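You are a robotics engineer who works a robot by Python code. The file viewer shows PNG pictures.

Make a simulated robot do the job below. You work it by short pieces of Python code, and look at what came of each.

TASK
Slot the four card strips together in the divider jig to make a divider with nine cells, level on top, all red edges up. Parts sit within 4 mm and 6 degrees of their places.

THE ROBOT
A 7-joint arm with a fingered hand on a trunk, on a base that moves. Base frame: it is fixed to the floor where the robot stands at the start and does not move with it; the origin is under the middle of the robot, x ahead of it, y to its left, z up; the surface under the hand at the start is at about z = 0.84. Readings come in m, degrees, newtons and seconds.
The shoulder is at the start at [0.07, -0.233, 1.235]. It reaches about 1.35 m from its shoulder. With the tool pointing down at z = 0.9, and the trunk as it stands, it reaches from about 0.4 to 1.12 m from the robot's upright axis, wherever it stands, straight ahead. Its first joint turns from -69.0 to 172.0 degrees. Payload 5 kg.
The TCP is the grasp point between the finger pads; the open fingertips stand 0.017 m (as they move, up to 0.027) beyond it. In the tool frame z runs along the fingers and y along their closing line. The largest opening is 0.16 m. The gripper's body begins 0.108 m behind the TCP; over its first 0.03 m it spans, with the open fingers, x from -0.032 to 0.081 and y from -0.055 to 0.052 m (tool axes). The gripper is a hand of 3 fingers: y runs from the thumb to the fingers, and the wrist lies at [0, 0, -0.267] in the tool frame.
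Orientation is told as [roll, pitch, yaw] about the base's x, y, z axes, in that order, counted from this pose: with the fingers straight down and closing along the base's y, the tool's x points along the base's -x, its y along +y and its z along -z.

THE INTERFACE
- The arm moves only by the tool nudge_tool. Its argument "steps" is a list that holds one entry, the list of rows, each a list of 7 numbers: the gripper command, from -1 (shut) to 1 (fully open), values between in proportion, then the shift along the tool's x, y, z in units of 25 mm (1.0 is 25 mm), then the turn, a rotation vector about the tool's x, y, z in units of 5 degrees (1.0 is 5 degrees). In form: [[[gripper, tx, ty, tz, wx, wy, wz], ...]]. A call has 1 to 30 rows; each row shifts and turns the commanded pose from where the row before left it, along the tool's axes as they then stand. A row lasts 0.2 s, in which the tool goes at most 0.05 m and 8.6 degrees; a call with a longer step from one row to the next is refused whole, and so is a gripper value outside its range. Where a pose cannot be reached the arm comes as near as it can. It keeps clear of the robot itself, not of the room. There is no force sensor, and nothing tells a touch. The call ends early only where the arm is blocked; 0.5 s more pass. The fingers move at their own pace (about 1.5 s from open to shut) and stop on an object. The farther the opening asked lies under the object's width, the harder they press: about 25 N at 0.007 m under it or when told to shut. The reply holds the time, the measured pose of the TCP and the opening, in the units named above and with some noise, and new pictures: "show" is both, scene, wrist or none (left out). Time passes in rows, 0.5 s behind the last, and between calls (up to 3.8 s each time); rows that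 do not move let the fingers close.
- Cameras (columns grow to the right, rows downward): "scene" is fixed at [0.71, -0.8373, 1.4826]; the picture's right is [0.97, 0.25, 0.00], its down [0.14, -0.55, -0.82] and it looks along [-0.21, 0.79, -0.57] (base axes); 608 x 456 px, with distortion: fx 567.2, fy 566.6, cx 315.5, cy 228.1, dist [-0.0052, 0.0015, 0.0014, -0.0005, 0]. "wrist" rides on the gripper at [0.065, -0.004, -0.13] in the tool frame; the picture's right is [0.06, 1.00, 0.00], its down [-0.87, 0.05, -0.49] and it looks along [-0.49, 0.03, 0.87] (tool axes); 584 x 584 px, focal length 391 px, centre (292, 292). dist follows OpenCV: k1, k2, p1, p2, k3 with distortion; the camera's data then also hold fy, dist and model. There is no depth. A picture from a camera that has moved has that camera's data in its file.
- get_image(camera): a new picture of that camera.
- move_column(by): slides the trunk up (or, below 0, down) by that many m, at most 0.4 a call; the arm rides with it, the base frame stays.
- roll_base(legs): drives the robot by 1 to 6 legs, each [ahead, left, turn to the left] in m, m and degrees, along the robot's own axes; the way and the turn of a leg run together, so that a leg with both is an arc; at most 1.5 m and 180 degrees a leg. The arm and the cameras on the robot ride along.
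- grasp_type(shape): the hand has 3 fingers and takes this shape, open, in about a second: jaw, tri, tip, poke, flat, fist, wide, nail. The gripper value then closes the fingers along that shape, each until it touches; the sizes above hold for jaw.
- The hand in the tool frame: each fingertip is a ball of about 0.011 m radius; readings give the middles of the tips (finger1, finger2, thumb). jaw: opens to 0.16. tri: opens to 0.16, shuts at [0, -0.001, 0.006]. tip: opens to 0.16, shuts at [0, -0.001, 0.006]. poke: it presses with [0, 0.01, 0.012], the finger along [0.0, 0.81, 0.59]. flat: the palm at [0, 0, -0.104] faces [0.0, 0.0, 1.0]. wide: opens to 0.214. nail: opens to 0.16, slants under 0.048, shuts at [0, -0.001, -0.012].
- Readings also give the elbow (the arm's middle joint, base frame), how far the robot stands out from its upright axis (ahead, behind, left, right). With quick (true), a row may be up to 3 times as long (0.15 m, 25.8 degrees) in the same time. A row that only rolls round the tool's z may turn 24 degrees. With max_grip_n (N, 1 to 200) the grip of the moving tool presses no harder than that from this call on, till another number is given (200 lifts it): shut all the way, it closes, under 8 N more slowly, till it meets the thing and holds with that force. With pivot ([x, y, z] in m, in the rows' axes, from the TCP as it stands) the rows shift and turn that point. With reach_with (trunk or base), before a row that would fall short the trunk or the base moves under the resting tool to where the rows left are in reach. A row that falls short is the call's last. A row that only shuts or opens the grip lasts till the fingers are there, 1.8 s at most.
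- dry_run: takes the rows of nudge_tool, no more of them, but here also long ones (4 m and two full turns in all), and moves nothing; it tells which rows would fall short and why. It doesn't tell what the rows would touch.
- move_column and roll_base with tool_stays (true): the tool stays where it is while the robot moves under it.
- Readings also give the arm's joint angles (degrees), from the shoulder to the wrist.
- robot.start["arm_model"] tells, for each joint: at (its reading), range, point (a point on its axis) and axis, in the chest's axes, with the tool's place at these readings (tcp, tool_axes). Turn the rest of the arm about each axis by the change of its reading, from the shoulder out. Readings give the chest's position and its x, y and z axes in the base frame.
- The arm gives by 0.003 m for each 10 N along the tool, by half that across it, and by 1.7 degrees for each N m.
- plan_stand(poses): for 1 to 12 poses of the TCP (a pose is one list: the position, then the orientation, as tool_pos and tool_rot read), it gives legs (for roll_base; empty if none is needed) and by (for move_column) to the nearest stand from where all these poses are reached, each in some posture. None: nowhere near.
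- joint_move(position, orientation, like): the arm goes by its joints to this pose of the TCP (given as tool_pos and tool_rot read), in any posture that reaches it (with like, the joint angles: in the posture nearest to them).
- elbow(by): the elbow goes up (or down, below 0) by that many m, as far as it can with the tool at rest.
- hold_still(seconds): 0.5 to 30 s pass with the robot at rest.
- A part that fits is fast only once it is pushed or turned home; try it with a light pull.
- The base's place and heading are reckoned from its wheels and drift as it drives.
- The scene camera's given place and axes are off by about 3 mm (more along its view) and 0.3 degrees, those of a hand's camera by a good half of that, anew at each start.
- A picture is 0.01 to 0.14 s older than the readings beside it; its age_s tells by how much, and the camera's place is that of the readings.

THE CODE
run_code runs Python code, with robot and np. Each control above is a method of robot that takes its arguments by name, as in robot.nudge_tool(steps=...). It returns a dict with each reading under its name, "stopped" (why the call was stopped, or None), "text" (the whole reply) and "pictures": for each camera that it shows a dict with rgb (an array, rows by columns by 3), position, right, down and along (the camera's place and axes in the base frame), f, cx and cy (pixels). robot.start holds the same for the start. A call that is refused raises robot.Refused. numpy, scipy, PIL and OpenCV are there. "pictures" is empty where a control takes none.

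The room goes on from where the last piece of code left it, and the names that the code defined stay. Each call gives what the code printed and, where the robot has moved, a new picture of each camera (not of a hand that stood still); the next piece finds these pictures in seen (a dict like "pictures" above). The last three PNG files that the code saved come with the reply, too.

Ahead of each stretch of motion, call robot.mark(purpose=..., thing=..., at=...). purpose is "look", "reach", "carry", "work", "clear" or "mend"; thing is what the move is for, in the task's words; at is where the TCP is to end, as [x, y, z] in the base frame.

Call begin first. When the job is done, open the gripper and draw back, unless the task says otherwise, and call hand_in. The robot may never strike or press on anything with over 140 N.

Request:
begin()

```text
The code runs in /workdir/runs/start0.
t: 0.0
tool_pos: [0.6615, 0.2064, 1.1659]
tool_rot: [0.0, 0.1, 0.0]
width: 0.1599
shape: jaw
fingertips: [[0.0152, 0.0898, 0.0072], [-0.0154, 0.0899, 0.0065], [0.0003, -0.0914, 0.0052]]
joint angles: [122.6, 1.7, -96.5, 91.4, -83.7, 32.2, 89.7]
elbow: [0.5468, -0.2108, 1.5306]
trunk travel left (down, up): [-0.625, 0.315]
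robot x, y, heading: [-0.0029, 0.0015, -0.2]
stands out: [0.715, 0.28, 0.31, 0.31]
chest position: [0.0056, -0.0018, 1.2352]
chest axes: [[1.0, 0.0, -0.0045], [0.0, 1.0, 0.0011], [0.0045, -0.0011, 1.0]]
at 0 s; pictures: scene, wrist
```

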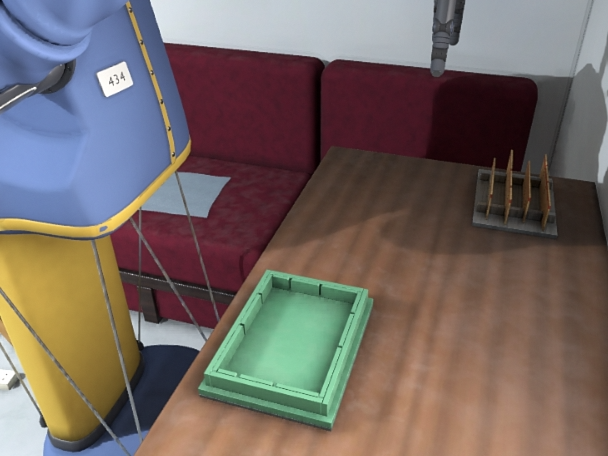

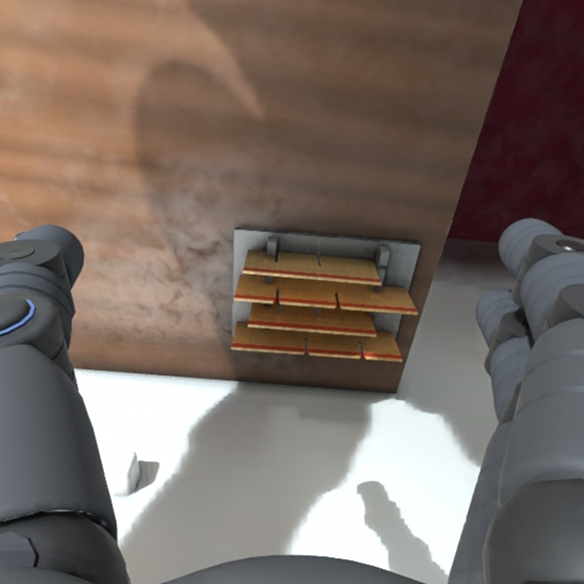

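```python
from PIL import Image
import cv2
print({k:(v if k!='pictures' else None) for k,v in robot.start.items() if k not in('text',)})
for c,p in robot.start['pictures'].items():
    print(c,{k:v for k,v in p.items() if k!='rgb'})
def crop(p,box,s,name):
    a=p['rgb'] if isinstance(p,dict) else p
    im=Image.fromarray(a.astype(np.uint8)).crop(box)
    im=im.resize((im.width*s,im.height*s),Image.BICUBIC); im.save(name); return im
S0=robot.start['pictures']['scene'];W0=robot.start['pictures']['wrist']
crop(S0,(180,250,400,450),5,'a.png')
crop(S0,(455,135,575,250),8,'b.png')
crop(W0,(215,210,435,380),5,'c.png')
```

```text
{'stopped': None, 't': 0.0, 'tool_pos': [0.6615, 0.2064, 1.1659], 'tool_rot': [0.0, 0.1, 0.0], 'width': 0.1599, 'shape': 'jaw', 'fingertips': [[0.0152, 0.0898, 0.0072], [-0.0154, 0.0899, 0.0065], [0.0003, -0.0914, 0.0052]], 'joint angles': [122.6, 1.7, -96.5, 91.4, -83.7, 32.2, 89.7], 'elbow': [0.5468, -0.2108, 1.5306], 'trunk travel left (down, up)': [-0.625, 0.315], 'robot x, y, heading': [-0.0029, 0.0015, -0.2], 'stands out': [0.715, 0.28, 0.31, 0.31], 'chest position': [0.0056, -0.0018, 1.2352], 'chest axes': [[1.0, 0.0, -0.0045], [0.0, 1.0, 0.0011], [0.0045, -0.0011, 1.0]], 'pictures': None, 'arm_model': {'at': [122.57, 1.68, -96.52, 91.43, -83.69, 32.21, 89.67], 'range': [[-66.0, 170.0], [-23.0, 147.0], [-147.0, 147.0], [2.0, 144.0], [-84.0, 84.0], [-115.0, 115.0], [-172.0, 172.0]], 'point': [[0.0644, -0.144, 0.001], [0.0644, -0.2319, 0.0011], [0.2059, -0.2367, 0.0924], [0.5393, -0.2106, 0.3024], [0.5986, 0.2106, 0.2828], [0.6495, 0.2102, 0.2035], [0.6499, 0.2101, 0.1485]], 'axis': [[0.0, -1.0, 0.0011], [0.5422, -0.0009, -0.8403], [0.8399, -0.0287, 0.5419], [-0.5359, 0.1144, 0.8365], [0.8418, -0.0039, 0.5398], [0.0057, 1.0, -0.0016], [0.0081, -0.0017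, -1.0]], 'slides': [False, False, False, False, False, False, False], 'tcp': [0.6516, 0.2098, -0.0632], 'tool_axes': [[-1.0, 0.0, -0.0081], [0.0, 1.0, -0.0017], [0.0081, -0.0017, -1.0]]}}
scene {'position': array([ 0.71  , -0.8373,  1.4826]), 'right': array([0.9678, 0.2517, 0.    ]), 'down': array([ 0.144 , -0.5537, -0.8201]), 'along': array([-0.2064,  0.7937, -0.5722]), 'f': 567.2, 'cx': 315.5, 'cy': 228.1, 'fy': 566.6, 'dist': array([-0.0052,  0.0015,  0.0014, -0.0005,  0.    ]), 'model': 'radial', 'age_s': 0.104}
wrist {'position': array([0.5969, 0.2029, 1.2967]), 'right': array([-6.41e-02,  9.98e-01,  2.00e-04]), 'down': array([0.8698, 0.0557, 0.4902]), 'along': array([ 0.4891,  0.0316, -0.8716]), 'f': 390.6, 'cx': 292.0, 'cy': 292.0, 'age_s': 0.039}
at 0 s; pictures: a.png, b.png, c.png
```

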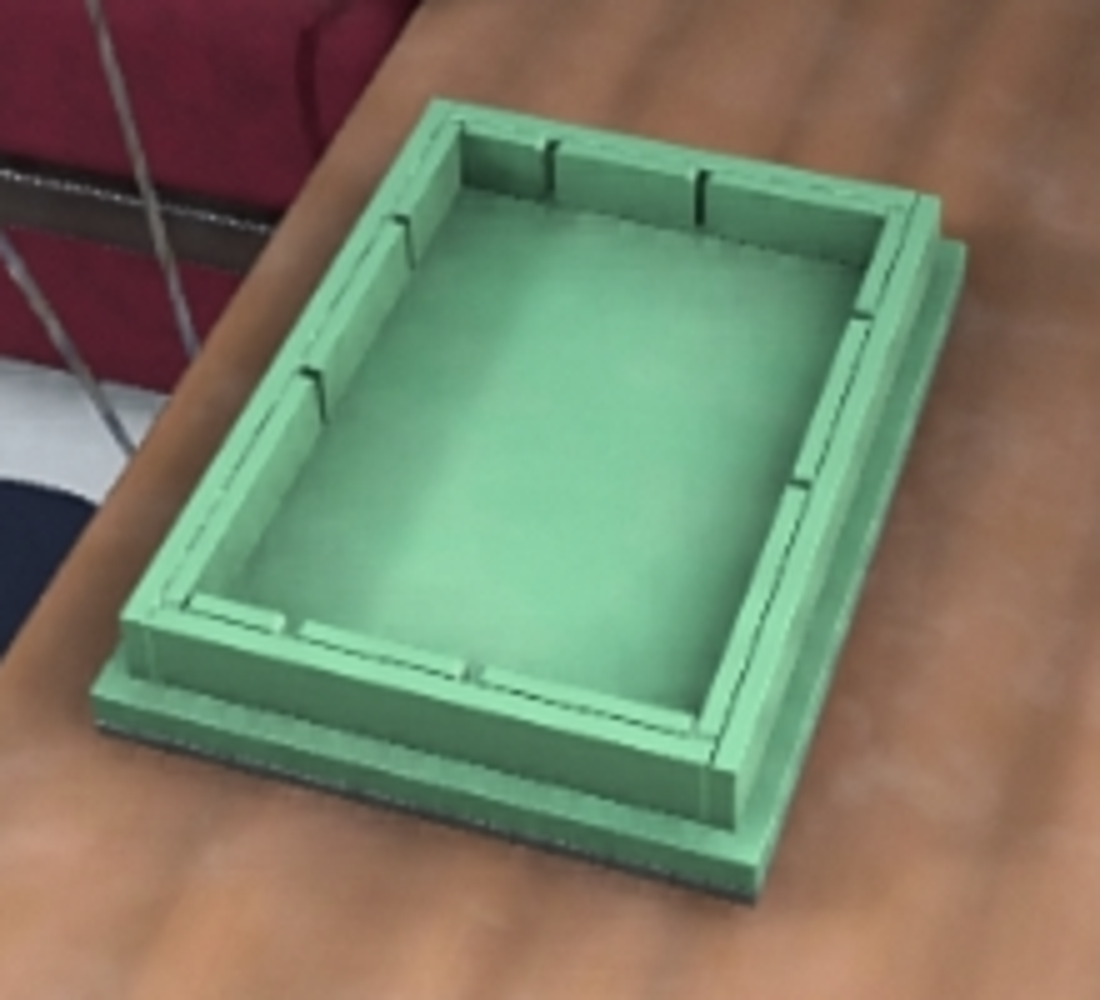

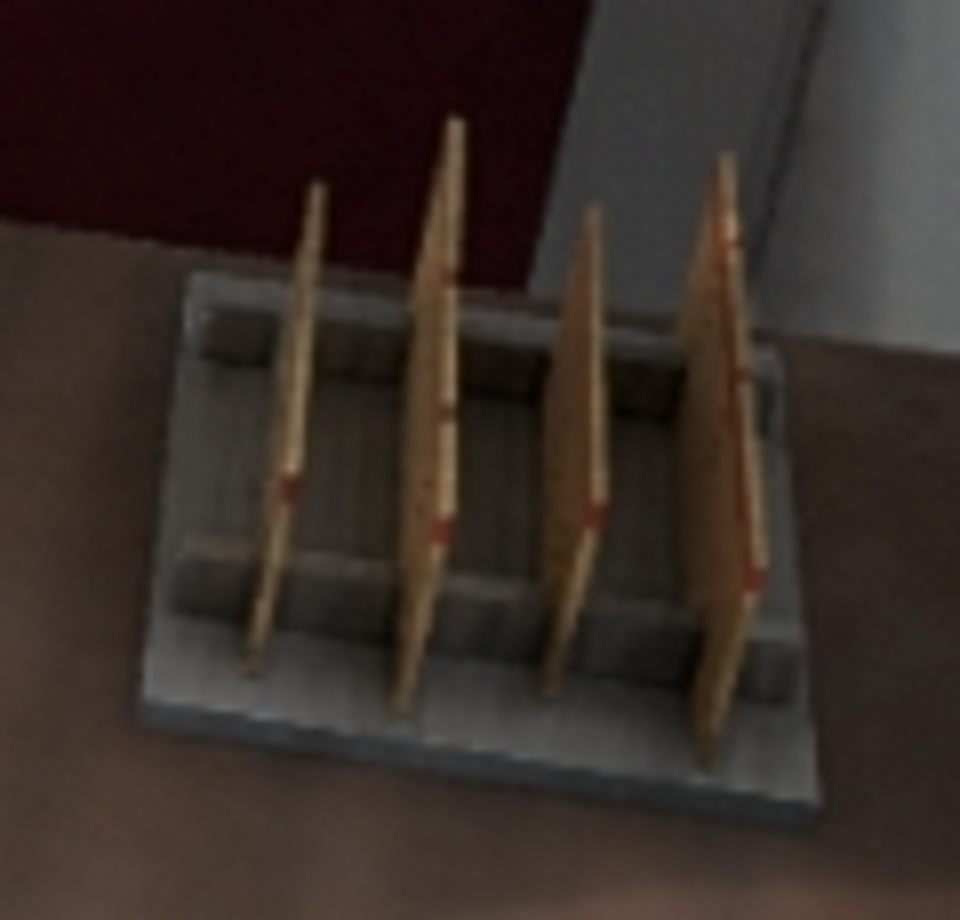

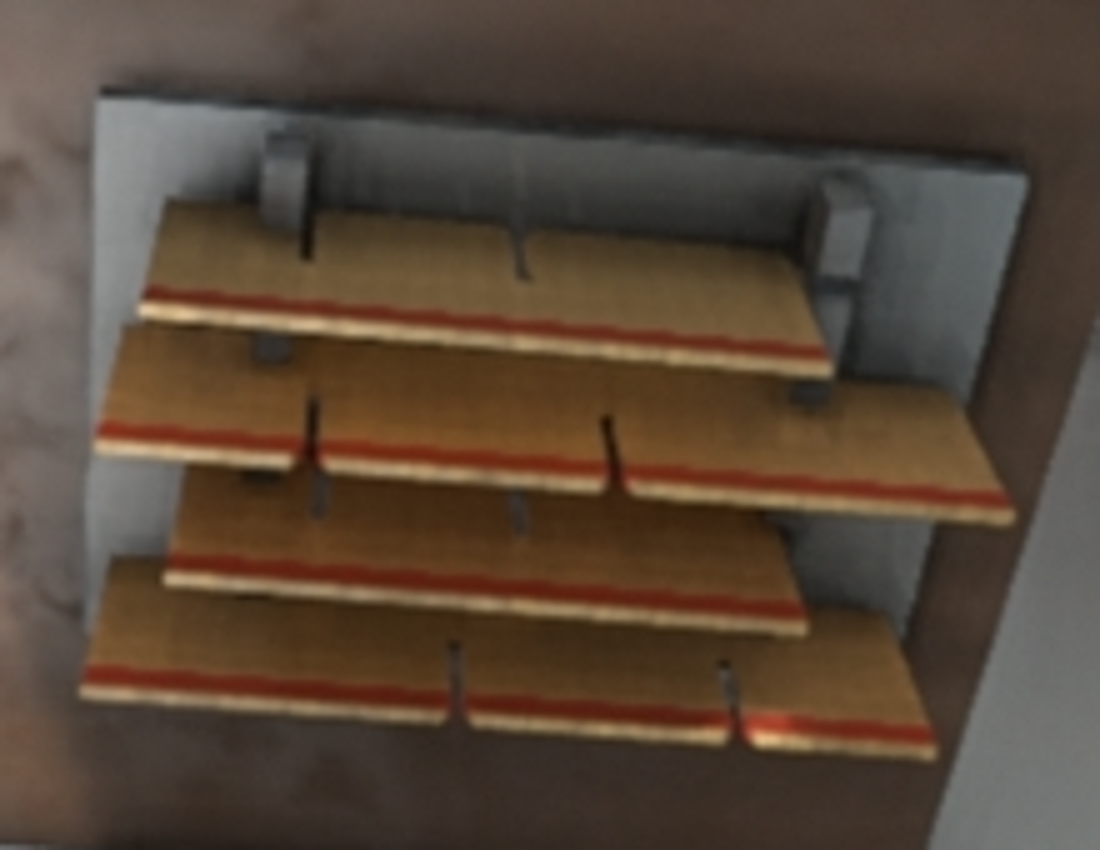

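```python
def avg(cam,n=12):
    ps=[robot.get_image(camera=cam)['pictures'][cam] for _ in range(n)]
    q=dict(ps[-1]); q['rgb']=np.mean([p['rgb'].astype(float) for p in ps],0)
    for k in('position','right','down','along'): q[k]=np.mean([p[k] for p in ps],0)
    return q
def camR(p):
    R=np.array([p['right'],p['down'],p['along']],float).T
    u,s,vt=np.linalg.svd(R); return u@vt
def Kd(p):
    return np.array([[p['f'],0,p['cx']],[0,p.get('fy',p['f']),p['cy']],[0,0,1.]]),np.array(p.get('dist',np.zeros(5)),float)
def ray(p,uv):
    K,d=Kd(p); n=cv2.undistortPoints(np.array([[uv]],float),K,d)[0,0]
    v=camR(p)@np.array([n[0],n[1],1]); return np.array(p['position']),v/np.linalg.norm(v)
def onz(p,uv,z):
    o,v=ray(p,uv); return o+v*(z-o[2])/v[2]
def proj(p,X):
    X=np.atleast_2d(np.array(X,float)); K,d=Kd(p); Xc=(X-p['position'])@camR(p)
    return cv2.projectPoints(Xc,np.zeros(3),np.zeros(3),K,d)[0][:,0]
def tri(*obs):
    A=np.zeros((3,3));b=np.zeros(3);rs=[]
    for p,uv in obs:
        o,v=ray(p,uv);M=np.eye(3)-np.outer(v,v);A+=M;b+=M@o;rs.append((o,M))
    X=np.linalg.solve(A,b); return X,[np.linalg.norm(M@(X-o)) for o,M in rs]
def cp(box,s): return lambda x,y:(box[0]+x/s-0.5,box[1]+y/s-0.5)
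np.set_printoptions(precision=4,suppress=True)
r=robot.get_image(camera='scene'); print(r.keys(), r.get('t'))
SA=avg('scene');WA=avg('wrist')
b=cp((455,135),8);c=cp((215,210),5)
P={'s1 near':(b(291,478),c(138,312)),'s1 far':(b(319,183),c(833,372)),
's2 near':(b(444,520),c(96,447)),'s2 far':(b(457,117),c(1014,518)),
's3 near':(b(597,506),c(164,581)),'s3 far':(b(594,206),c(808,630)),
's4 near':(b(757,568),c(80,694)),'s4 far':(b(727,153),c(937,753)),
'rack near':(b(140,703),c(98,98)),'rack far':(b(190,274),c(1028,176))}
for k,(u,v) in P.items(): print(k,*tri((S0,u),(W0,v)))
a=cp((180,250),5)
for z in(0.84,): 
    for uv in[(97,730),(755,905)]: print(onz(S0,a(*uv),z))
crop(SA,(190,260,300,350),10,'a.png');crop(SA,(280,260,390,350),10,'b.png');crop(SA,(190,340,360,440),7,'c.png')
```

```text
dict_keys(['stopped', 'text', 'taken', 'pictures']) None
s1 near [0.7996 0.1601 0.9039] [np.float64(0.004083796943416674), np.float64(0.004083796943416786)]
s1 far [0.8057 0.3195 0.9036] [np.float64(0.004744115443141339), np.float64(0.0047441154431411975)]
s2 near [0.8357 0.1503 0.9034] [np.float64(0.0038974688077747627), np.float64(0.003897468807774575)]
s2 far [0.843  0.3703 0.9028] [np.float64(0.00499491106039456), np.float64(0.0049949110603943825)]
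s3 near [0.8721 0.1664 0.9033] [np.float64(0.0034618030414749284), np.float64(0.0034618030414750815)]
s3 far [0.8783 0.3264 0.9024] [np.float64(0.004350251190105687), np.float64(0.00435025119010568)]
s4 near [0.9073 0.1456 0.904 ] [np.float64(0.0033952476595992096), np.float64(0.0033952476595991076)]
s4 far [0.9149 0.3665 0.9027] [np.float64(0.0046757086911237864), np.float64(0.004675708691123883)]
rack near [0.7727 0.1437 0.844 ] [np.float64(0.004734990107844153), np.float64(0.0047349901078441795)]
rack far [0.7797 0.3767 0.8416] [np.float64(0.005107764365055682), np.float64(0.005107764365055597)]
[ 0.4237 -0.3807  0.84  ]
[ 0.6139 -0.3895  0.84  ]
at 0 s; pictures: a.png, b.png, c.png
```

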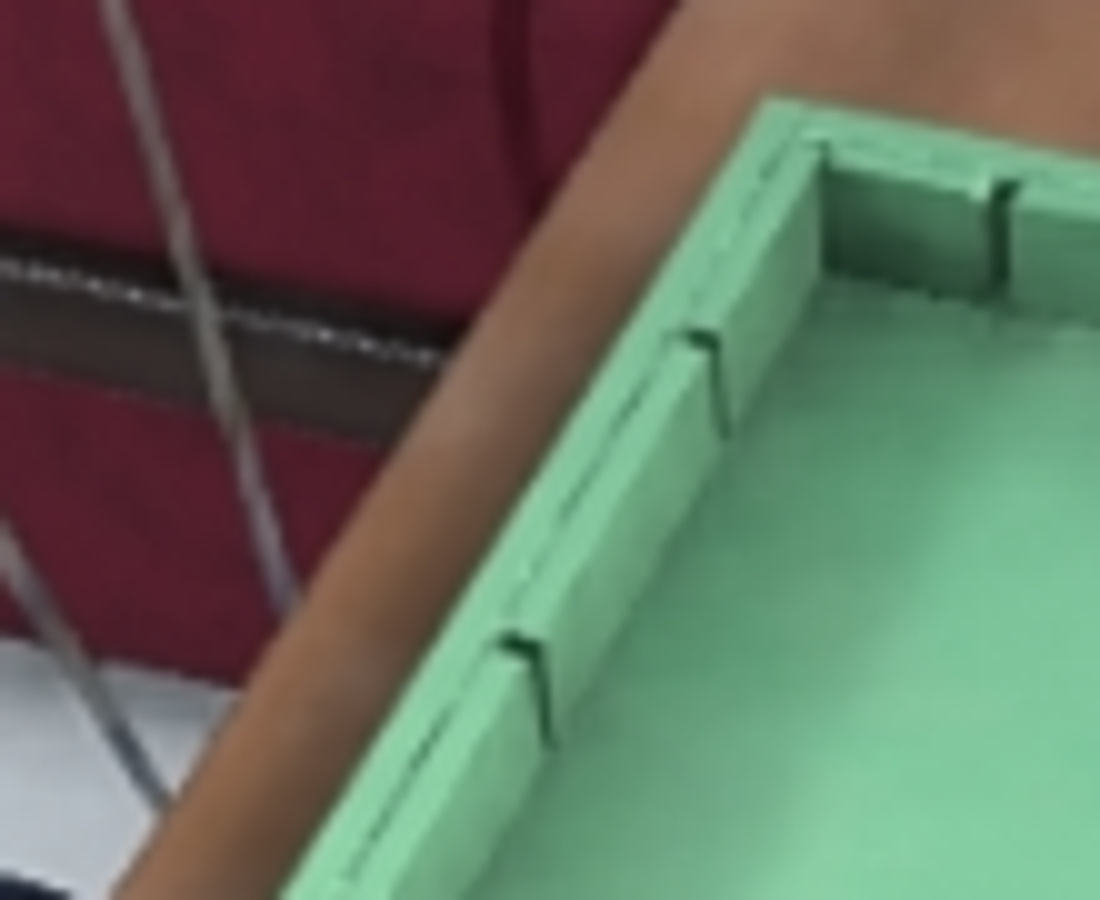

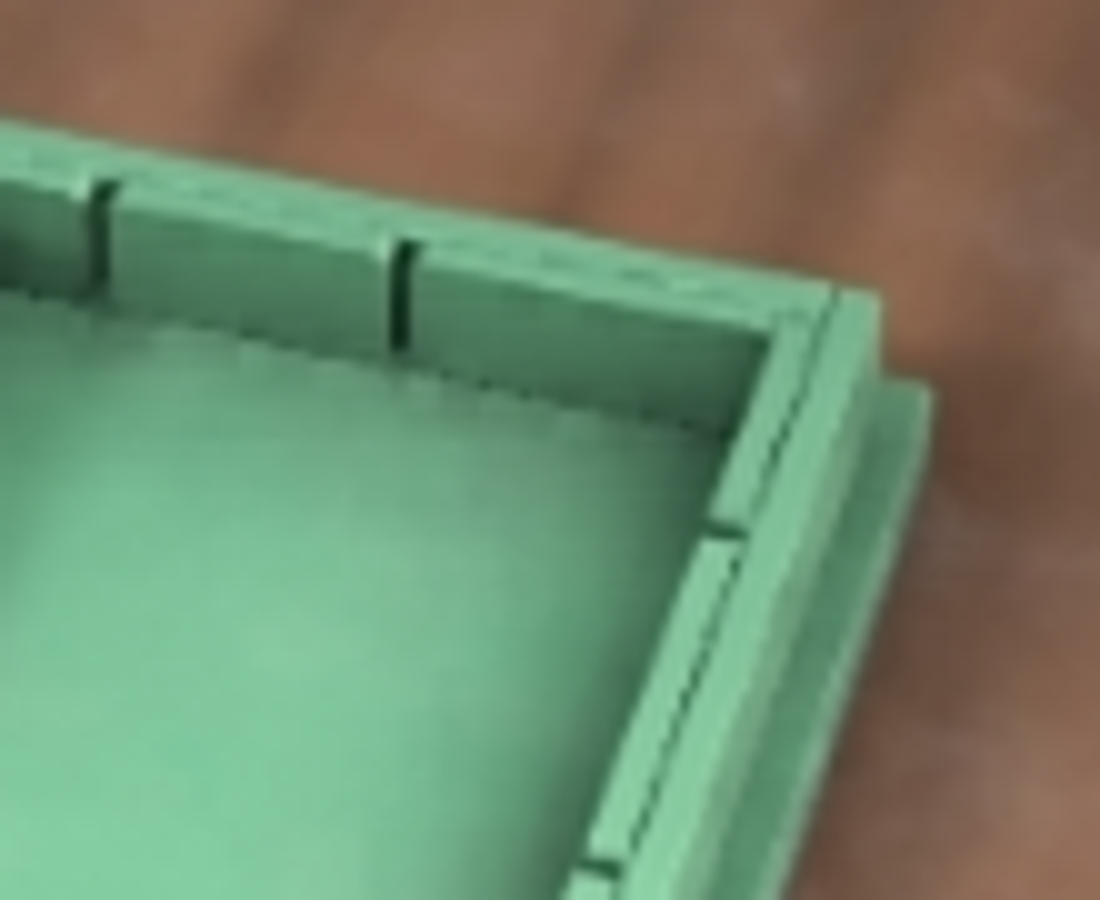

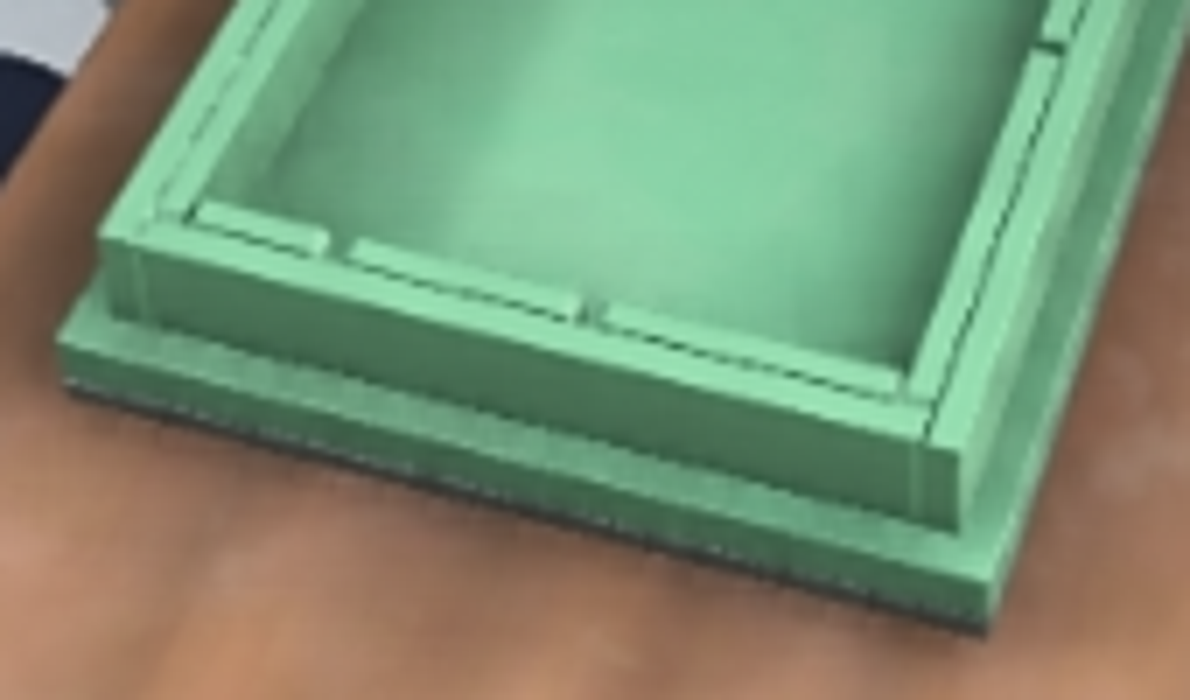

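```python
from scipy.optimize import least_squares
from scipy.spatial.transform import Rotation as Rot
A=cp((190,260),10);B=cp((280,260),10);C=cp((190,340),7)
# jig model: centre x,y,yaw,z table,base thick,wall top,half outer X,Y, base half X,Y
obs=[(A(766,96),'t',-1,1),(B(879,292),'t',1,1),(C(99,233),'t',-1,-1),(C(961,452),'t',1,-1),
(C(57,341),'b',-1,-1),(C(993,585),'b',1,-1),(B(934,388),'b',1,1),(C(64,391),'g',-1,-1),(C(987,636),'g',1,-1),(C(113,318),'w',-1,-1),(C(957,532),'w',1,-1)]
def Rz(a): return Rot.from_euler('z',a,degrees=True).as_matrix()
def f(q,z0):
    x,y,yaw,hb,ht,X,Y,BX,BY=q;res=[]
    for uv,k,sx,sy in obs:
        p={'t':[sx*X,sy*Y,ht],'w':[sx*X,sy*Y,hb],'b':[sx*BX,sy*BY,hb],'g':[sx*BX,sy*BY,0]}[k]
        res+=list(proj(SA,Rz(yaw)@p+[x,y,z0])[0]-uv)
    return res
for z0 in(0.835,0.84):
    s=least_squares(f,[.52,-.26,-2,.012,.04,.09,.12,.1,.13],args=(z0,));print(s.x,np.std(s.fun))
    x,y,yaw,hb,ht=s.x[:5]
    for n,uv in dict(far1=A(1001,190),far2=B(401,248),near1=C(337,250),near2=C(590,310),l1=A(697,337),l2=A(517,645),r1=B(725,530),r2=B(597,867),cin=A(822,158),cin2=B(772,336)).items():
        print(n,Rz(-yaw)@(onz(SA,uv,z0+ht)-[x,y,z0]))
for n,pts in dict(s2=[(96,447),(307,465),(616,490),(1014,518)],s4=[(80,694),(457,722),(737,742),(937,753)]).items():
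    X=np.array([onz(W0,c(*u),0.903) for u in pts]);print(n,np.linalg.norm(X-X[0],axis=1))
for n,pts in dict(s1=[(166,202),(306,212),(516,230),(790,255)]).items():
    X=np.array([onz(W0,c(*u),0.843) for u in pts]);print(n,X,np.linalg.norm(X-X[0],axis=1))
R0=np.diag([-1.,1,-1])
def rpy2R(rpy): return Rot.from_euler('xyz',rpy,degrees=True).as_matrix()@R0
def R2rpy(R): return Rot.from_matrix(R@R0.T).as_euler('xyz',degrees=True)
print(robot.plan_stand(poses=[[.84,.26,.89,0,0,88],[.91,.26,.89,0,0,88],[.5,-.26,.89,0,0,88],[.5,-.26,.89,0,0,-92],[.52,-.26,.89,0,0,-2]])['text'])
```

```text
[ 0.5229 -0.2549 -2.5353  0.0156  0.0404  0.0876  0.1179  0.0963  0.1265] 0.20715599806432133
far1 [-0.0414  0.1058  0.0404]
far2 [0.0104 0.1063 0.0404]
near1 [-0.0416 -0.1082  0.0404]
near2 [ 0.0106 -0.1074  0.0404]
l1 [-0.076   0.0569  0.0404]
l2 [-0.076  -0.016   0.0404]
r1 [0.0773 0.0573 0.0404]
r2 [ 0.0768 -0.016   0.0404]
cin [-0.0727  0.1048  0.0404]
cin2 [0.0736 0.1031 0.0404]
[ 0.5243 -0.2594 -2.5353  0.0155  0.0401  0.087   0.117   0.0955  0.1255] 0.20715599809440868
far1 [-0.0411  0.105   0.0401]
far2 [0.0103 0.1055 0.0401]
near1 [-0.0413 -0.1073  0.0401]
near2 [ 0.0106 -0.1066  0.0401]
l1 [-0.0754  0.0564  0.0401]
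l2 [-0.0754 -0.0158  0.0401]
r1 [0.0767 0.0569 0.0401]
r2 [ 0.0762 -0.0159  0.0401]
cin [-0.0722  0.104   0.0401]
cin2 [0.073  0.1023 0.0401]
s2 [0.     0.0494 0.1227 0.2184]
s4 [0.     0.0954 0.1674 0.2191]
s1 [[0.7945 0.1599 0.843 ]
 [0.795  0.1951 0.843 ]
 [0.7965 0.2484 0.843 ]
 [0.799  0.3188 0.843 ]] [0.     0.0352 0.0885 0.159 ]
legs: [[0.075, 0.075, 0.0]]
by: 0.1
at 0 s; pictures: scene, wrist
```

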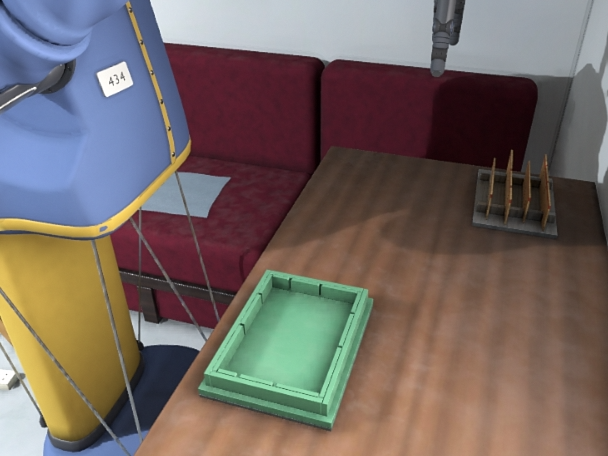

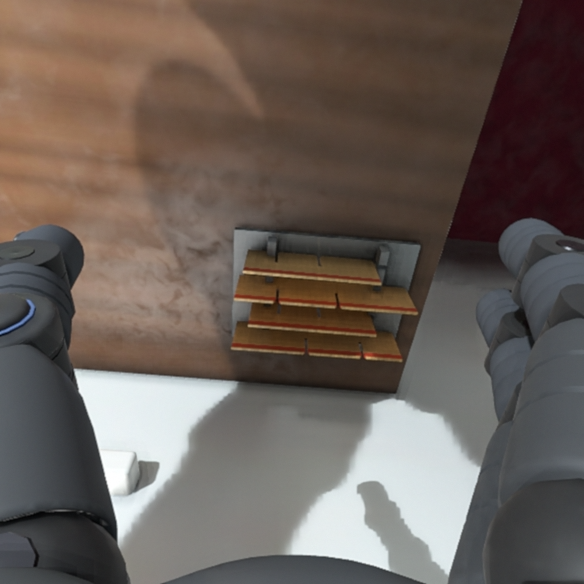

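```python
AM=robot.start['arm_model'];q0=np.array(AM['at']);rng=np.array(AM['range']);pts=np.array(AM['point']);axs=np.array(AM['axis']);axs/=np.linalg.norm(axs,axis=1)[:,None]
tcp0=np.array(AM['tcp']);TA0=np.array(AM['tool_axes']).T
def fk(q):
    R=np.eye(3);t=np.zeros(3);el=None
    for i in range(7):
        Ri=Rot.from_rotvec(axs[i]*np.radians(q[i]-q0[i])).as_matrix()
        if i==3: el=R@pts[3]+t
        t=t+R@(pts[i]-Ri@pts[i]);R=R@Ri
    return R@tcp0+t,R@TA0,el
ch0=np.array(robot.start['chest position'])
def ik(p,R,chest,qi,head=0,w=0.002):
    H=Rz(head);pl=H.T@(np.array(p)-chest);Rl=H.T@R
    mid=rng.mean(1);half=(rng[:,1]-rng[:,0])/2
    def f(q):
        a,b,_=fk(q);return np.r_[(a-pl)*10,Rot.from_matrix(b@Rl.T).as_rotvec()*3,w*((q-mid)/half)**3*10]
    s=least_squares(f,np.clip(qi,rng[:,0]+.1,rng[:,1]-.1),bounds=(rng[:,0],rng[:,1]),max_nfev=60)
    return s.x,np.linalg.norm(s.fun[:3])*100,np.degrees(np.linalg.norm(s.fun[3:6])/3)
poses={'s1':([.80,.24,.895],88),'s4':([.91,.255,.895],88),'s4hi':([.91,.255,1.0],88),'s2m':([.84,.255,.895],-92),'jig+':([.50,-.255,.90],88),'jig-':([.50,-.255,.90],-92),'jig0':([.52,-.23,.90],-2),'jig180':([.52,-.23,.90],178)}
for d in([0,0,0],[0,0,.1],[0,0,.2],[.075,.075,.1],[0,.15,.1],[.05,.15,.1],[.05,.2,.0]):
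    print(d)
    for k,(p,yaw) in poses.items():
        q,e,ea=ik(p,rpy2R([0,0,yaw]),ch0+d,q0-[0,0,0,0,0,0,yaw if abs(yaw)<100 else 170]);print('  ',k,np.round(q),round(e,1),round(ea,1))
for uv in[(140,447),(200,352),(330,148),(597,182),(608,240)]:print(onz(SA,uv,.838))
for uv in[(75,369),(397,392),(520,3)]:print(onz(W0,uv,.838))
```

```text
[0, 0, 0]
   s1 [ 108.   -8. -119.   74.  -64.   26.   -5.] 0.0 0.0
   s4 [ 104.  -18. -128.   46.  -67.   38.  -20.] 0.0 0.0
   s4hi [ 113.  -19. -132.   48.  -65.   49.  -18.] 0.0 0.0
   s2m [ 103.  -11. -114.   62.  -73.   24.  165.] 0.0 0.0
   jig+ [ 119.   50. -124.  140.  -70.    4.   -3.] 0.0 0.0
   jig- [100.  57. -99. 139. -84.   4. 172.] 9.0 2.6
   jig0 [ 118.   47. -123.  138.  -68.    5.   89.] 0.0 0.0
   jig180 [ 118.   47. -123.  138.  -68.    5.  -91.] 0.0 0.0
[0, 0, 0.1]
   s1 [  99.   -8. -118.   70.  -65.   18.   -8.] 0.0 0.0
   s4 [  95.  -18. -125.   41.  -68.   31.  -24.] 0.0 0.0
   s4hi [ 105.  -18. -128.   47.  -67.   39.  -20.] 0.0 0.0
   s2m [  94.  -11. -111.   58.  -73.   15.  162.] 0.0 0.0
   jig+ [ 105.   50. -123.  137.  -68.   -8.   -6.] 0.0 0.0
   jig- [ 85.  55. -97. 136. -84.  -9. 172.] 2.7 0.8
   jig0 [ 105.   46. -122.  135.  -67.   -7.   86.] 0.0 0.0
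   jig180 [ 105.   46. -122.  135.  -67.   -7.  -94.] 0.0 0.0
[0, 0, 0.2]
   s1 [  89.   -9. -116.   64.  -66.   10.  -13.] 0.0 0.0
   s4 [  86.  -21. -128.   32.  -65.   28.  -27.] 0.1 0.0
   s4hi [  96.  -18. -125.   42.  -67.   31.  -24.] 0.0 0.0
   s2m [  84.  -12. -108.   51.  -74.    6.  156.] 0.0 0.0
   jig+ [  91.   50. -120.  131.  -67.  -18.  -11.] 0.0 0.0
   jig- [  89.   51. -118.  131.  -68.  -18.  169.] 0.0 0.0
   jig0 [  92.   47. -120.  129.  -66.  -16.   81.] 0.0 0.0
   jig180 [  92.   46. -120.  129.  -66.  -16.  -99.] 0.0 0.0
[0.075, 0.075, 0.1]
   s1 [ 102.    1. -117.   90.  -63.   12.    1.] 0.0 0.0
   s4 [  99.   -4. -119.   70.  -65.   18.  -12.] 0.0 0.0
   s4hi [ 109.   -4. -120.   74.  -64.   27.   -9.] 0.0 0.0
   s2m [  94.    1. -107.   81.  -74.    7.  172.] 0.0 0.0
   jig+ [ 117.   60. -139.  144.  -64.  -12.  -12.] 2.1 0.3
   jig- [ 117.   59. -140.  144.  -63.  -12.  168.] 2.1 0.3
   jig0 [ 105.   59. -124.  143.  -71.  -11.   81.] 0.0 0.0
   jig180 [ 105.   59. -124.  143.  -71.  -11.  -99.] 0.0 0.0
[0, 0.15, 0.1]
   s1 [ 101.    6. -119.   85.  -63.   14.   -9.] 0.0 0.0
   s4 [  98.   -1. -121.   62.  -66.   21.  -23.] 0.0 0.0
   s4hi [ 107.   -1. -123.   65.  -66.   29.  -20.] 0.0 0.0
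   s2m [  96.    5. -113.   75.  -70.   12.  163.] 0.0 0.0
   jig+ [ 104.   71. -119.  133.  -75.   -7.  -28.] 0.0 0.0
   jig- [ 104.   71. -119.  133.  -75.   -7.  152.] 0.0 0.0
   jig0 [ 105.   66. -121.  132.  -73.   -6.   65.] 0.0 0.0
   jig180 [ 105.   66. -121.  132.  -73.   -6. -115.] 0.0 0.0
[0.05, 0.15, 0.1]
   s1 [ 102.    8. -119.   93.  -63.   11.   -4.] 0.0 0.0
   s4 [ 100.    2. -120.   73.  -65.   18.  -16.] 0.0 0.0
   s4hi [ 109.    2. -121.   76.  -64.   26.  -14.] 0.0 0.0
   s2m [  97.    7. -112.   84.  -70.    9.  169.] 0.0 0.0
   jig+ [ 103.   75. -118.  139.  -77.   -9.  -26.] 0.0 0.0
   jig- [ 103.   75. -118.  139.  -77.   -9.  154.] 0.0 0.0
   jig0 [ 104.   70. -121.  137.  -75.   -9.   67.] 0.0 0.0
   jig180 [ 104.   70. -121.  137.  -75.   -9. -113.] 0.0 0.0
[0.05, 0.2, 0.0]
   s1 [ 112.   13. -120.   99.  -62.   18.   -3.] 0.0 0.0
   s4 [ 109.    7. -122.   79.  -64.   24.  -15.] 0.0 0.0
   s4hi [ 118.    6. -124.   80.  -64.   32.  -15.] 0.0 0.0
   s2m [ 107.   11. -114.   91.  -69.   17.  171.] 0.0 0.0
   jig+ [ 132.   80. -134.  139.  -84.    4.  -31.] 0.0 0.0
   jig- [ 133.   80. -134.  139.  -84.    4.  149.] 0.0 0.0
   jig0 [ 122.   76. -124.  138.  -83.    4.   62.] 0.0 0.0
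   jig180 [ 122.   76. -124.  138.  -83.    4. -118.] 0.0 0.0
[ 0.3835 -0.473   0.838 ]
[ 0.3909 -0.3041  0.838 ]
[0.4245 0.4041 0.838 ]
[1.0459 0.3934 0.838 ]
[1.0346 0.161  0.838 ]
[ 1.0089 -0.1     0.838 ]
[1.024 0.396 0.838]
[0.5256 0.4158 0.838 ]
at 0 s; pictures: none, as the robot has not moved
```

```python
def rows_from(p0,R0_,seq):
    # seq: list of (p,R,grip)
    rows=[];p=np.array(p0,float);R=R0_
    for pn,Rn,g in seq:
        d=R.T@(np.array(pn)-p)/0.025;w=np.degrees(Rot.from_matrix(R.T@Rn).as_rotvec())/5
        rows.append([float(g)]+[float(v) for v in d]+[float(v) for v in w]);p=np.array(pn,float);R=Rn
    return rows
def G(w): return float(np.clip(w/0.08-1,-1,1))
cur_p=np.array(robot.start['tool_pos']);cur_R=rpy2R(robot.start['tool_rot'])
def Y(y): return rpy2R([0,0,y])
def dry(seq): 
    r=robot.dry_run(steps=[rows_from(cur_p,cur_R,[(p,Y(y),1) for p,y in seq])]);print(r['text'])
dry([([.91,.255,.98],88),([.91,.255,.89],88),([.91,.255,1.0],88),([.53,-.255,.98],88),([.53,-.255,.89],88)])
dry([([.84,.255,.98],88),([.84,.255,.89],88),([.84,.255,1.0],88),([.66,0,1.0],0),([.48,-.255,.98],-92),([.48,-.255,.89],-92)])
dry([([.84,.255,.98],-92),([.84,.255,.89],-92),([.84,.255,1.0],-92),([.66,0,1.0],0),([.48,-.255,.98],88),([.48,-.255,.89],88)])
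dry([([.80,.24,.98],88),([.8,.24,.89],88),([.8,.24,1.0],88),([.52,-.2,.98],-2),([.52,-.2,.89],-2),([.52,-.27,.89],-2)])
for ps in([[.84,.26,.89,0,0,88]],[[.91,.26,.89,0,0,88]],[[.48,-.26,.89,0,0,88]],[[.48,-.26,.89,0,0,-92]],[[.53,-.26,.89,0,0,-92]],[[.52,-.26,.89,0,0,-2]],[[.84,.26,.89,0,0,-92]]):
    print(ps,robot.plan_stand(poses=ps)['text'])
```

```text
every row is in reach
fingertips at the last pose, as now bent (base frame): [[0.44, -0.265, 0.883], [0.441, -0.235, 0.883], [0.622, -0.256, 0.885]]
would fall short: row 5, 6 (row 5: joint 4, 5, 7 at its end (1 is at the shoulder); short by 0.028 m and 9.0 degrees; the last pose is in reach with the trunk moved by 0.15 m; with reach_with the robot looks for a place from which the rows are in reach)
fingertips at the last pose, as now bent (base frame): [[0.57, -0.241, 0.883], [0.569, -0.271, 0.883], [0.388, -0.25, 0.885]]
every row is in reach
fingertips at the last pose, as now bent (base frame): [[0.39, -0.265, 0.883], [0.391, -0.235, 0.883], [0.572, -0.256, 0.885]]
every row is in reach
fingertips at the last pose, as now bent (base frame): [[0.508, -0.178, 0.883], [0.538, -0.179, 0.883], [0.517, -0.36, 0.885]]
[[0.84, 0.26, 0.89, 0, 0, 88]] legs: [[0.075, 0.0, 0.0]]
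by: 0.0
[[0.91, 0.26, 0.89, 0, 0, 88]] legs: [[0.15, 0.0, 0.0]]
by: 0.0
[[0.48, -0.26, 0.89, 0, 0, 88]] legs: []
by: 0.0
[[0.48, -0.26, 0.89, 0, 0, -92]] legs: [[0.0, -0.075, 0.0]]
by: 0.0
[[0.53, -0.26, 0.89, 0, 0, -92]] legs: []
by: 0.0
[[0.52, -0.26, 0.89, 0, 0, -2]] legs: []
by: 0.0
[[0.84, 0.26, 0.89, 0, 0, -92]] legs: [[0.075, 0.0, 0.0]]
by: 0.0
at 0 s; pictures: scene, wrist
```

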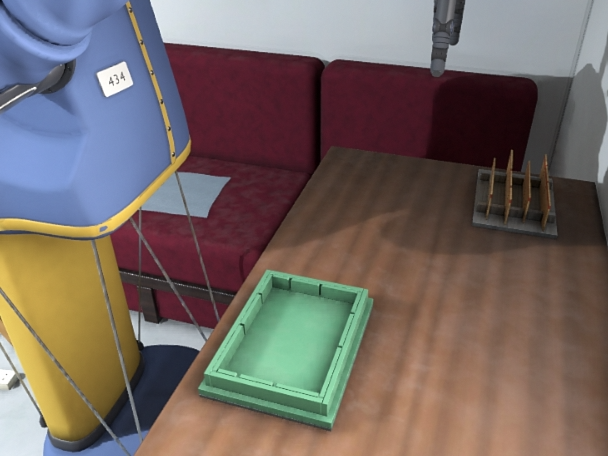

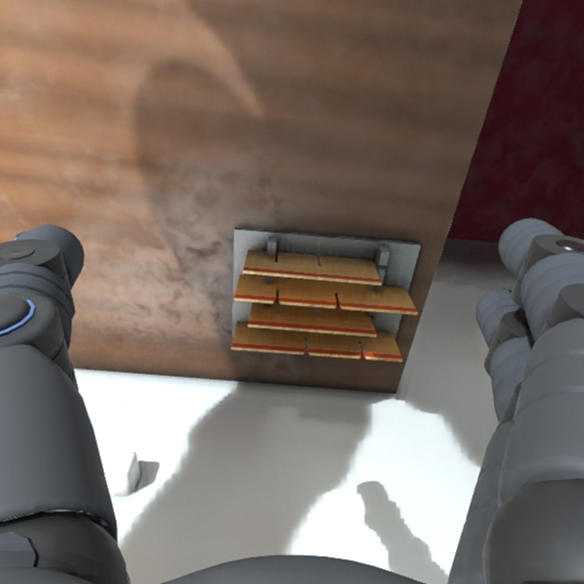

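```python
import pickle
cur_g=0.16;LOG=[]
def sm(t): return 0.5-0.5*np.cos(np.pi*t)
def send(seq,**kw):
    global cur_p,cur_R,cur_g,last
    rows=rows_from(cur_p,cur_R,[(p,R,G(g)) for p,R,g in seq])
    last=robot.nudge_tool(steps=[rows],**kw)
    cur_p,cur_R,cur_g=np.array(seq[-1][0],float),seq[-1][1],seq[-1][2]
    print('cmd',cur_p,R2rpy(cur_R),'| meas',last['tool_pos'],last['tool_rot'],'w',last['width'],'stop',last['stopped'],'t',last['t'])
    print(last['fingertips'],last['joint angles'],last['chest position'],last['robot x, y, heading'])
    if last['stopped'] or 'short' in last['text']: print(last['text'])
    return last
def line(p,R,g,n,p0=None,R0_=None,g0=None,prof=sm):
    p0=cur_p if p0 is None else np.array(p0,float);R0_=cur_R if R0_ is None else R0_;g0=cur_g if g0 is None else g0
    w=Rot.from_matrix(R@R0_.T).as_rotvec()
    return [(p0+(np.array(p)-p0)*prof(i/n),Rot.from_rotvec(w*prof(i/n)).as_matrix()@R0_,g0+(g-g0)*min(1,1.3*i/n)) for i in range(1,n+1)]
def bez(ctrl,yaw0,yaw1,g,n,ya=0,yb=1,g0=None):
    from math import comb
    ctrl=np.array(ctrl,float);m=len(ctrl)-1;g0=cur_g if g0 is None else g0
    ts=np.linspace(0,1,400);Pp=sum(comb(m,k)*(ts**k*(1-ts)**(m-k))[:,None]*ctrl[k] for k in range(m+1))
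    s=np.r_[0,np.cumsum(np.linalg.norm(np.diff(Pp,axis=0),axis=1))];s/=s[-1];out=[]
    for i in range(1,n+1):
        u=sm(i/n);p=np.array([np.interp(u,s,Pp[:,k]) for k in range(3)])
        v=np.clip((i/n-ya)/(yb-ya),0,1);v=0.5*v+0.5*sm(v)
        out.append((p,Y(yaw0+(yaw1-yaw0)*v),g0+(g-g0)*min(1,1.3*i/n)))
    return out
V={}
def snap(name,n=8):
    w=avg('wrist',n);s=avg('scene',n);V[name]=dict(w=w,s=s,cmd_p=cur_p.copy(),cmd_R=cur_R.copy(),r={k:v for k,v in last.items() if k!='pictures'});return w,s
V['start']=dict(w=WA,s=SA,cmd_p=cur_p.copy(),cmd_R=cur_R.copy(),r={k:v for k,v in robot.start.items() if k!='pictures'})
robot.mark(purpose='reach',thing='first long card strip',at=[0.911,0.266,0.893])
send(bez([cur_p,[0.89,0.26,1.10],[0.911,0.266,0.965]],0,88,0.018,16))
w,s=snap('pre4')
crop(w,(0,0,584,584),2,'a.png');crop(s,(440,60,608,250),5,'b.png')
print({k:v for k,v in w.items() if k!='rgb'})
```

```text
cmd [0.911 0.266 0.965] [ 0.  0. 88.] | meas [0.9114, 0.2678, 0.9665] [-0.1, 0.0, 87.9] w 0.0159 stop None t 4.5
[[0.0144, 0.0198, 0.0067], [-0.0151, 0.0198, 0.0064], [0.0008, -0.0204, 0.0056]] [110.9, -19.5, -131.1, 47.6, -64.8, 46.0, -17.5] [0.0074, 0.0005, 1.2363] [-0.0029, 0.0015, -0.2]
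{'position': array([0.9115, 0.2024, 1.0972]), 'right': array([-0.9997, -0.0261,  0.0011]), 'down': array([-0.0222,  0.8709,  0.4911]), 'along': array([-0.0138,  0.4909, -0.8711]), 'f': 390.6, 'cx': 292.0, 'cy': 292.0, 'age_s': 0.039}
at 4 s; pictures: scene, wrist, a.png, b.png
```

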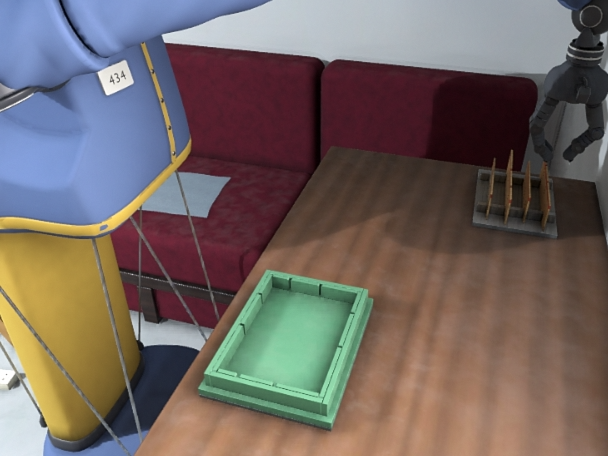

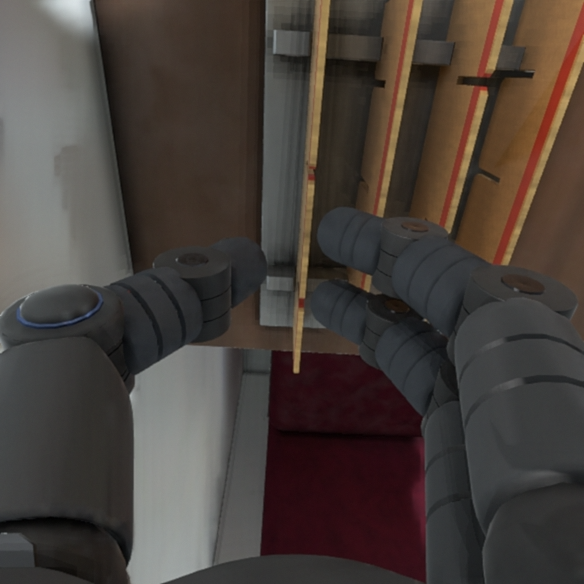

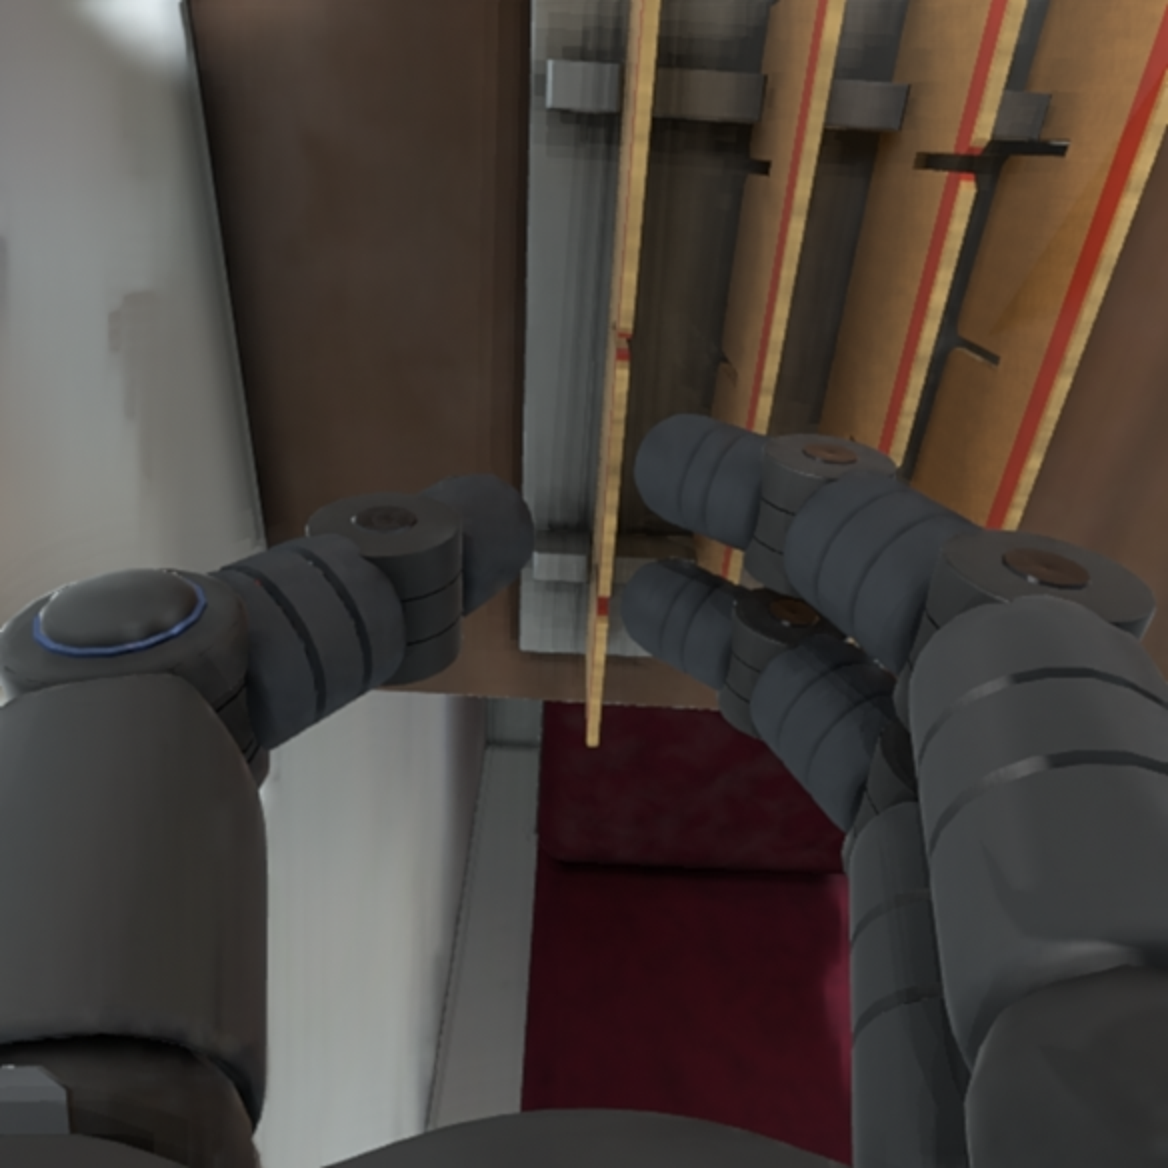

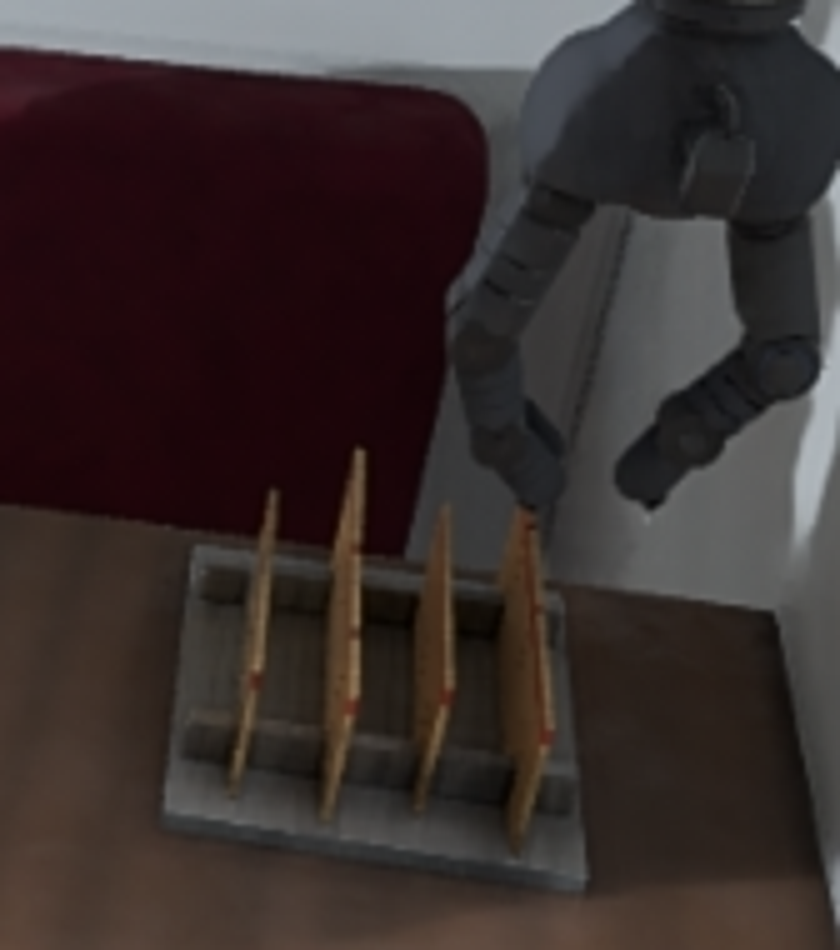

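```python
for i in range(3):
    r=robot.get_image(camera='wrist');p=r['pictures']['wrist'];print(p['position'],p['right'],p['along'],r['text'],r['taken'])
# camera in tool frame
for n in('start','pre4'):
    v=V[n];Rt=rpy2R(v['r']['tool_rot']);print(n,Rt.T@(v['w']['position']-v['r']['tool_pos']),'\n',Rt.T@camR(v['w']))
h=cp((0,0),2)
for k,(u,v) in {'s4 far':(c(937,753),h(593,745)),'s4 slot2':(c(737,742),h(603,606)),'s4 slot1':(c(457,722),h(627,345)),'s2 slot1':(c(307,465),h(971,160)),'rack far corner':(c(900,640),h(521,650))}.items(): print(k,*tri((WA,u),(w,v)))
for uv in[(646,5),(627,320),(621,370),(603,590),(593,745)]:print(onz(w,h(*uv),.903))
for uv in[(836,5),(762,430)]:print(onz(w,h(*uv),.903))
Rt=rpy2R(last['tool_rot']);pt=np.array(last['tool_pos'])
wt=dict(w);wt['position']=Rt.T@(w['position']-pt)
for k in('right','down','along'):wt[k]=Rt.T@w[k]
def onx(p,uv,x):
    o,v=ray(p,uv); return o+v*(x-o[0])/v[0]
print(proj(wt,last['fingertips'])*2+1)
for x in(.024,.026,.028):print(x,onx(wt,h(830,453),x),onx(wt,h(762,452),x),onx(wt,h(897,466),x),'| f2',onx(wt,h(793,612),x-.03))
for x in(.009,.011,.013):print(x,onx(wt,h(385,518),x),onx(wt,h(307,525),x),onx(wt,h(462,520),x))
crop(w,(140,190,470,370),4,'a.png');crop(s,(515,110,608,175),12,'b.png')
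```

```text
[0.9115 0.2024 1.0972] [-0.9997 -0.0261  0.0011] [-0.0138  0.4909 -0.8711] taken 
[0.9115 0.2024 1.0972] [-0.9997 -0.0261  0.0011] [-0.0138  0.4909 -0.8711] taken 
[0.9115 0.2024 1.0972] [-0.9997 -0.0261  0.0011] [-0.0138  0.4909 -0.8711] taken 
start [ 0.0648 -0.0035 -0.1307] 
 [[ 0.0641 -0.869  -0.4907]
 [ 0.9979  0.0557  0.0316]
 [-0.0001 -0.4917  0.8708]]
pre4 [ 0.0654 -0.0027 -0.1307] 
 [[ 0.0627 -0.8694 -0.4901]
 [ 0.998   0.0532  0.0333]
 [-0.0029 -0.4912  0.8711]]
s4 far [0.904  0.3625 0.9107] [np.float64(0.0015106037171186675), np.float64(0.001510603717118588)]
s4 slot2 [0.9029 0.3117 0.9116] [np.float64(0.0016752226715575894), np.float64(0.0016752226715578136)]
s4 slot1 [0.9003 0.2412 0.9117] [np.float64(0.0014791811791299762), np.float64(0.0014791811791299075)]
s2 slot1 [0.8295 0.2012 0.9091] [np.float64(0.0019140019832164707), np.float64(0.0019140019832165809)]
rack far corner [0.9309 0.3803 0.8278] [np.float64(0.004956271807271049), np.float64(0.004956271807271169)]
[0.8997 0.1776 0.903 ]
[0.9003 0.2387 0.903 ]
[0.9011 0.2507 0.903 ]
[0.9032 0.3133 0.903 ]
[0.9043 0.371  0.903 ]
[0.8614 0.1766 0.903 ]
[0.8642 0.265  0.903 ]
[[686.5061 466.8714]
 [668.4249 603.6463]
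 [469.8386 523.6493]]
0.024 [ 0.024   0.0404 -0.0088] [ 0.024   0.0289 -0.0104] [ 0.024   0.05   -0.0132] | f2 [-0.006   0.0399 -0.0097]
0.026 [ 0.026   0.0383 -0.0147] [ 0.026   0.0273 -0.0162] [ 0.026   0.0474 -0.0189] | f2 [-0.004   0.0387 -0.0131]
0.028 [ 0.028   0.0362 -0.0206] [ 0.028   0.0258 -0.022 ] [ 0.028   0.0449 -0.0246] | f2 [-0.002   0.0375 -0.0165]
0.009 [ 0.009  -0.0323 -0.0114] [ 0.009  -0.0439 -0.0156] [ 0.009  -0.0196 -0.0105]
0.011 [ 0.011  -0.0313 -0.0156] [ 0.011  -0.0425 -0.0197] [ 0.011  -0.019  -0.0147]
0.013 [ 0.013  -0.0302 -0.0198] [ 0.013  -0.041  -0.0238] [ 0.013  -0.0184 -0.019 ]
at 4 s; pictures: a.png, b.png
```

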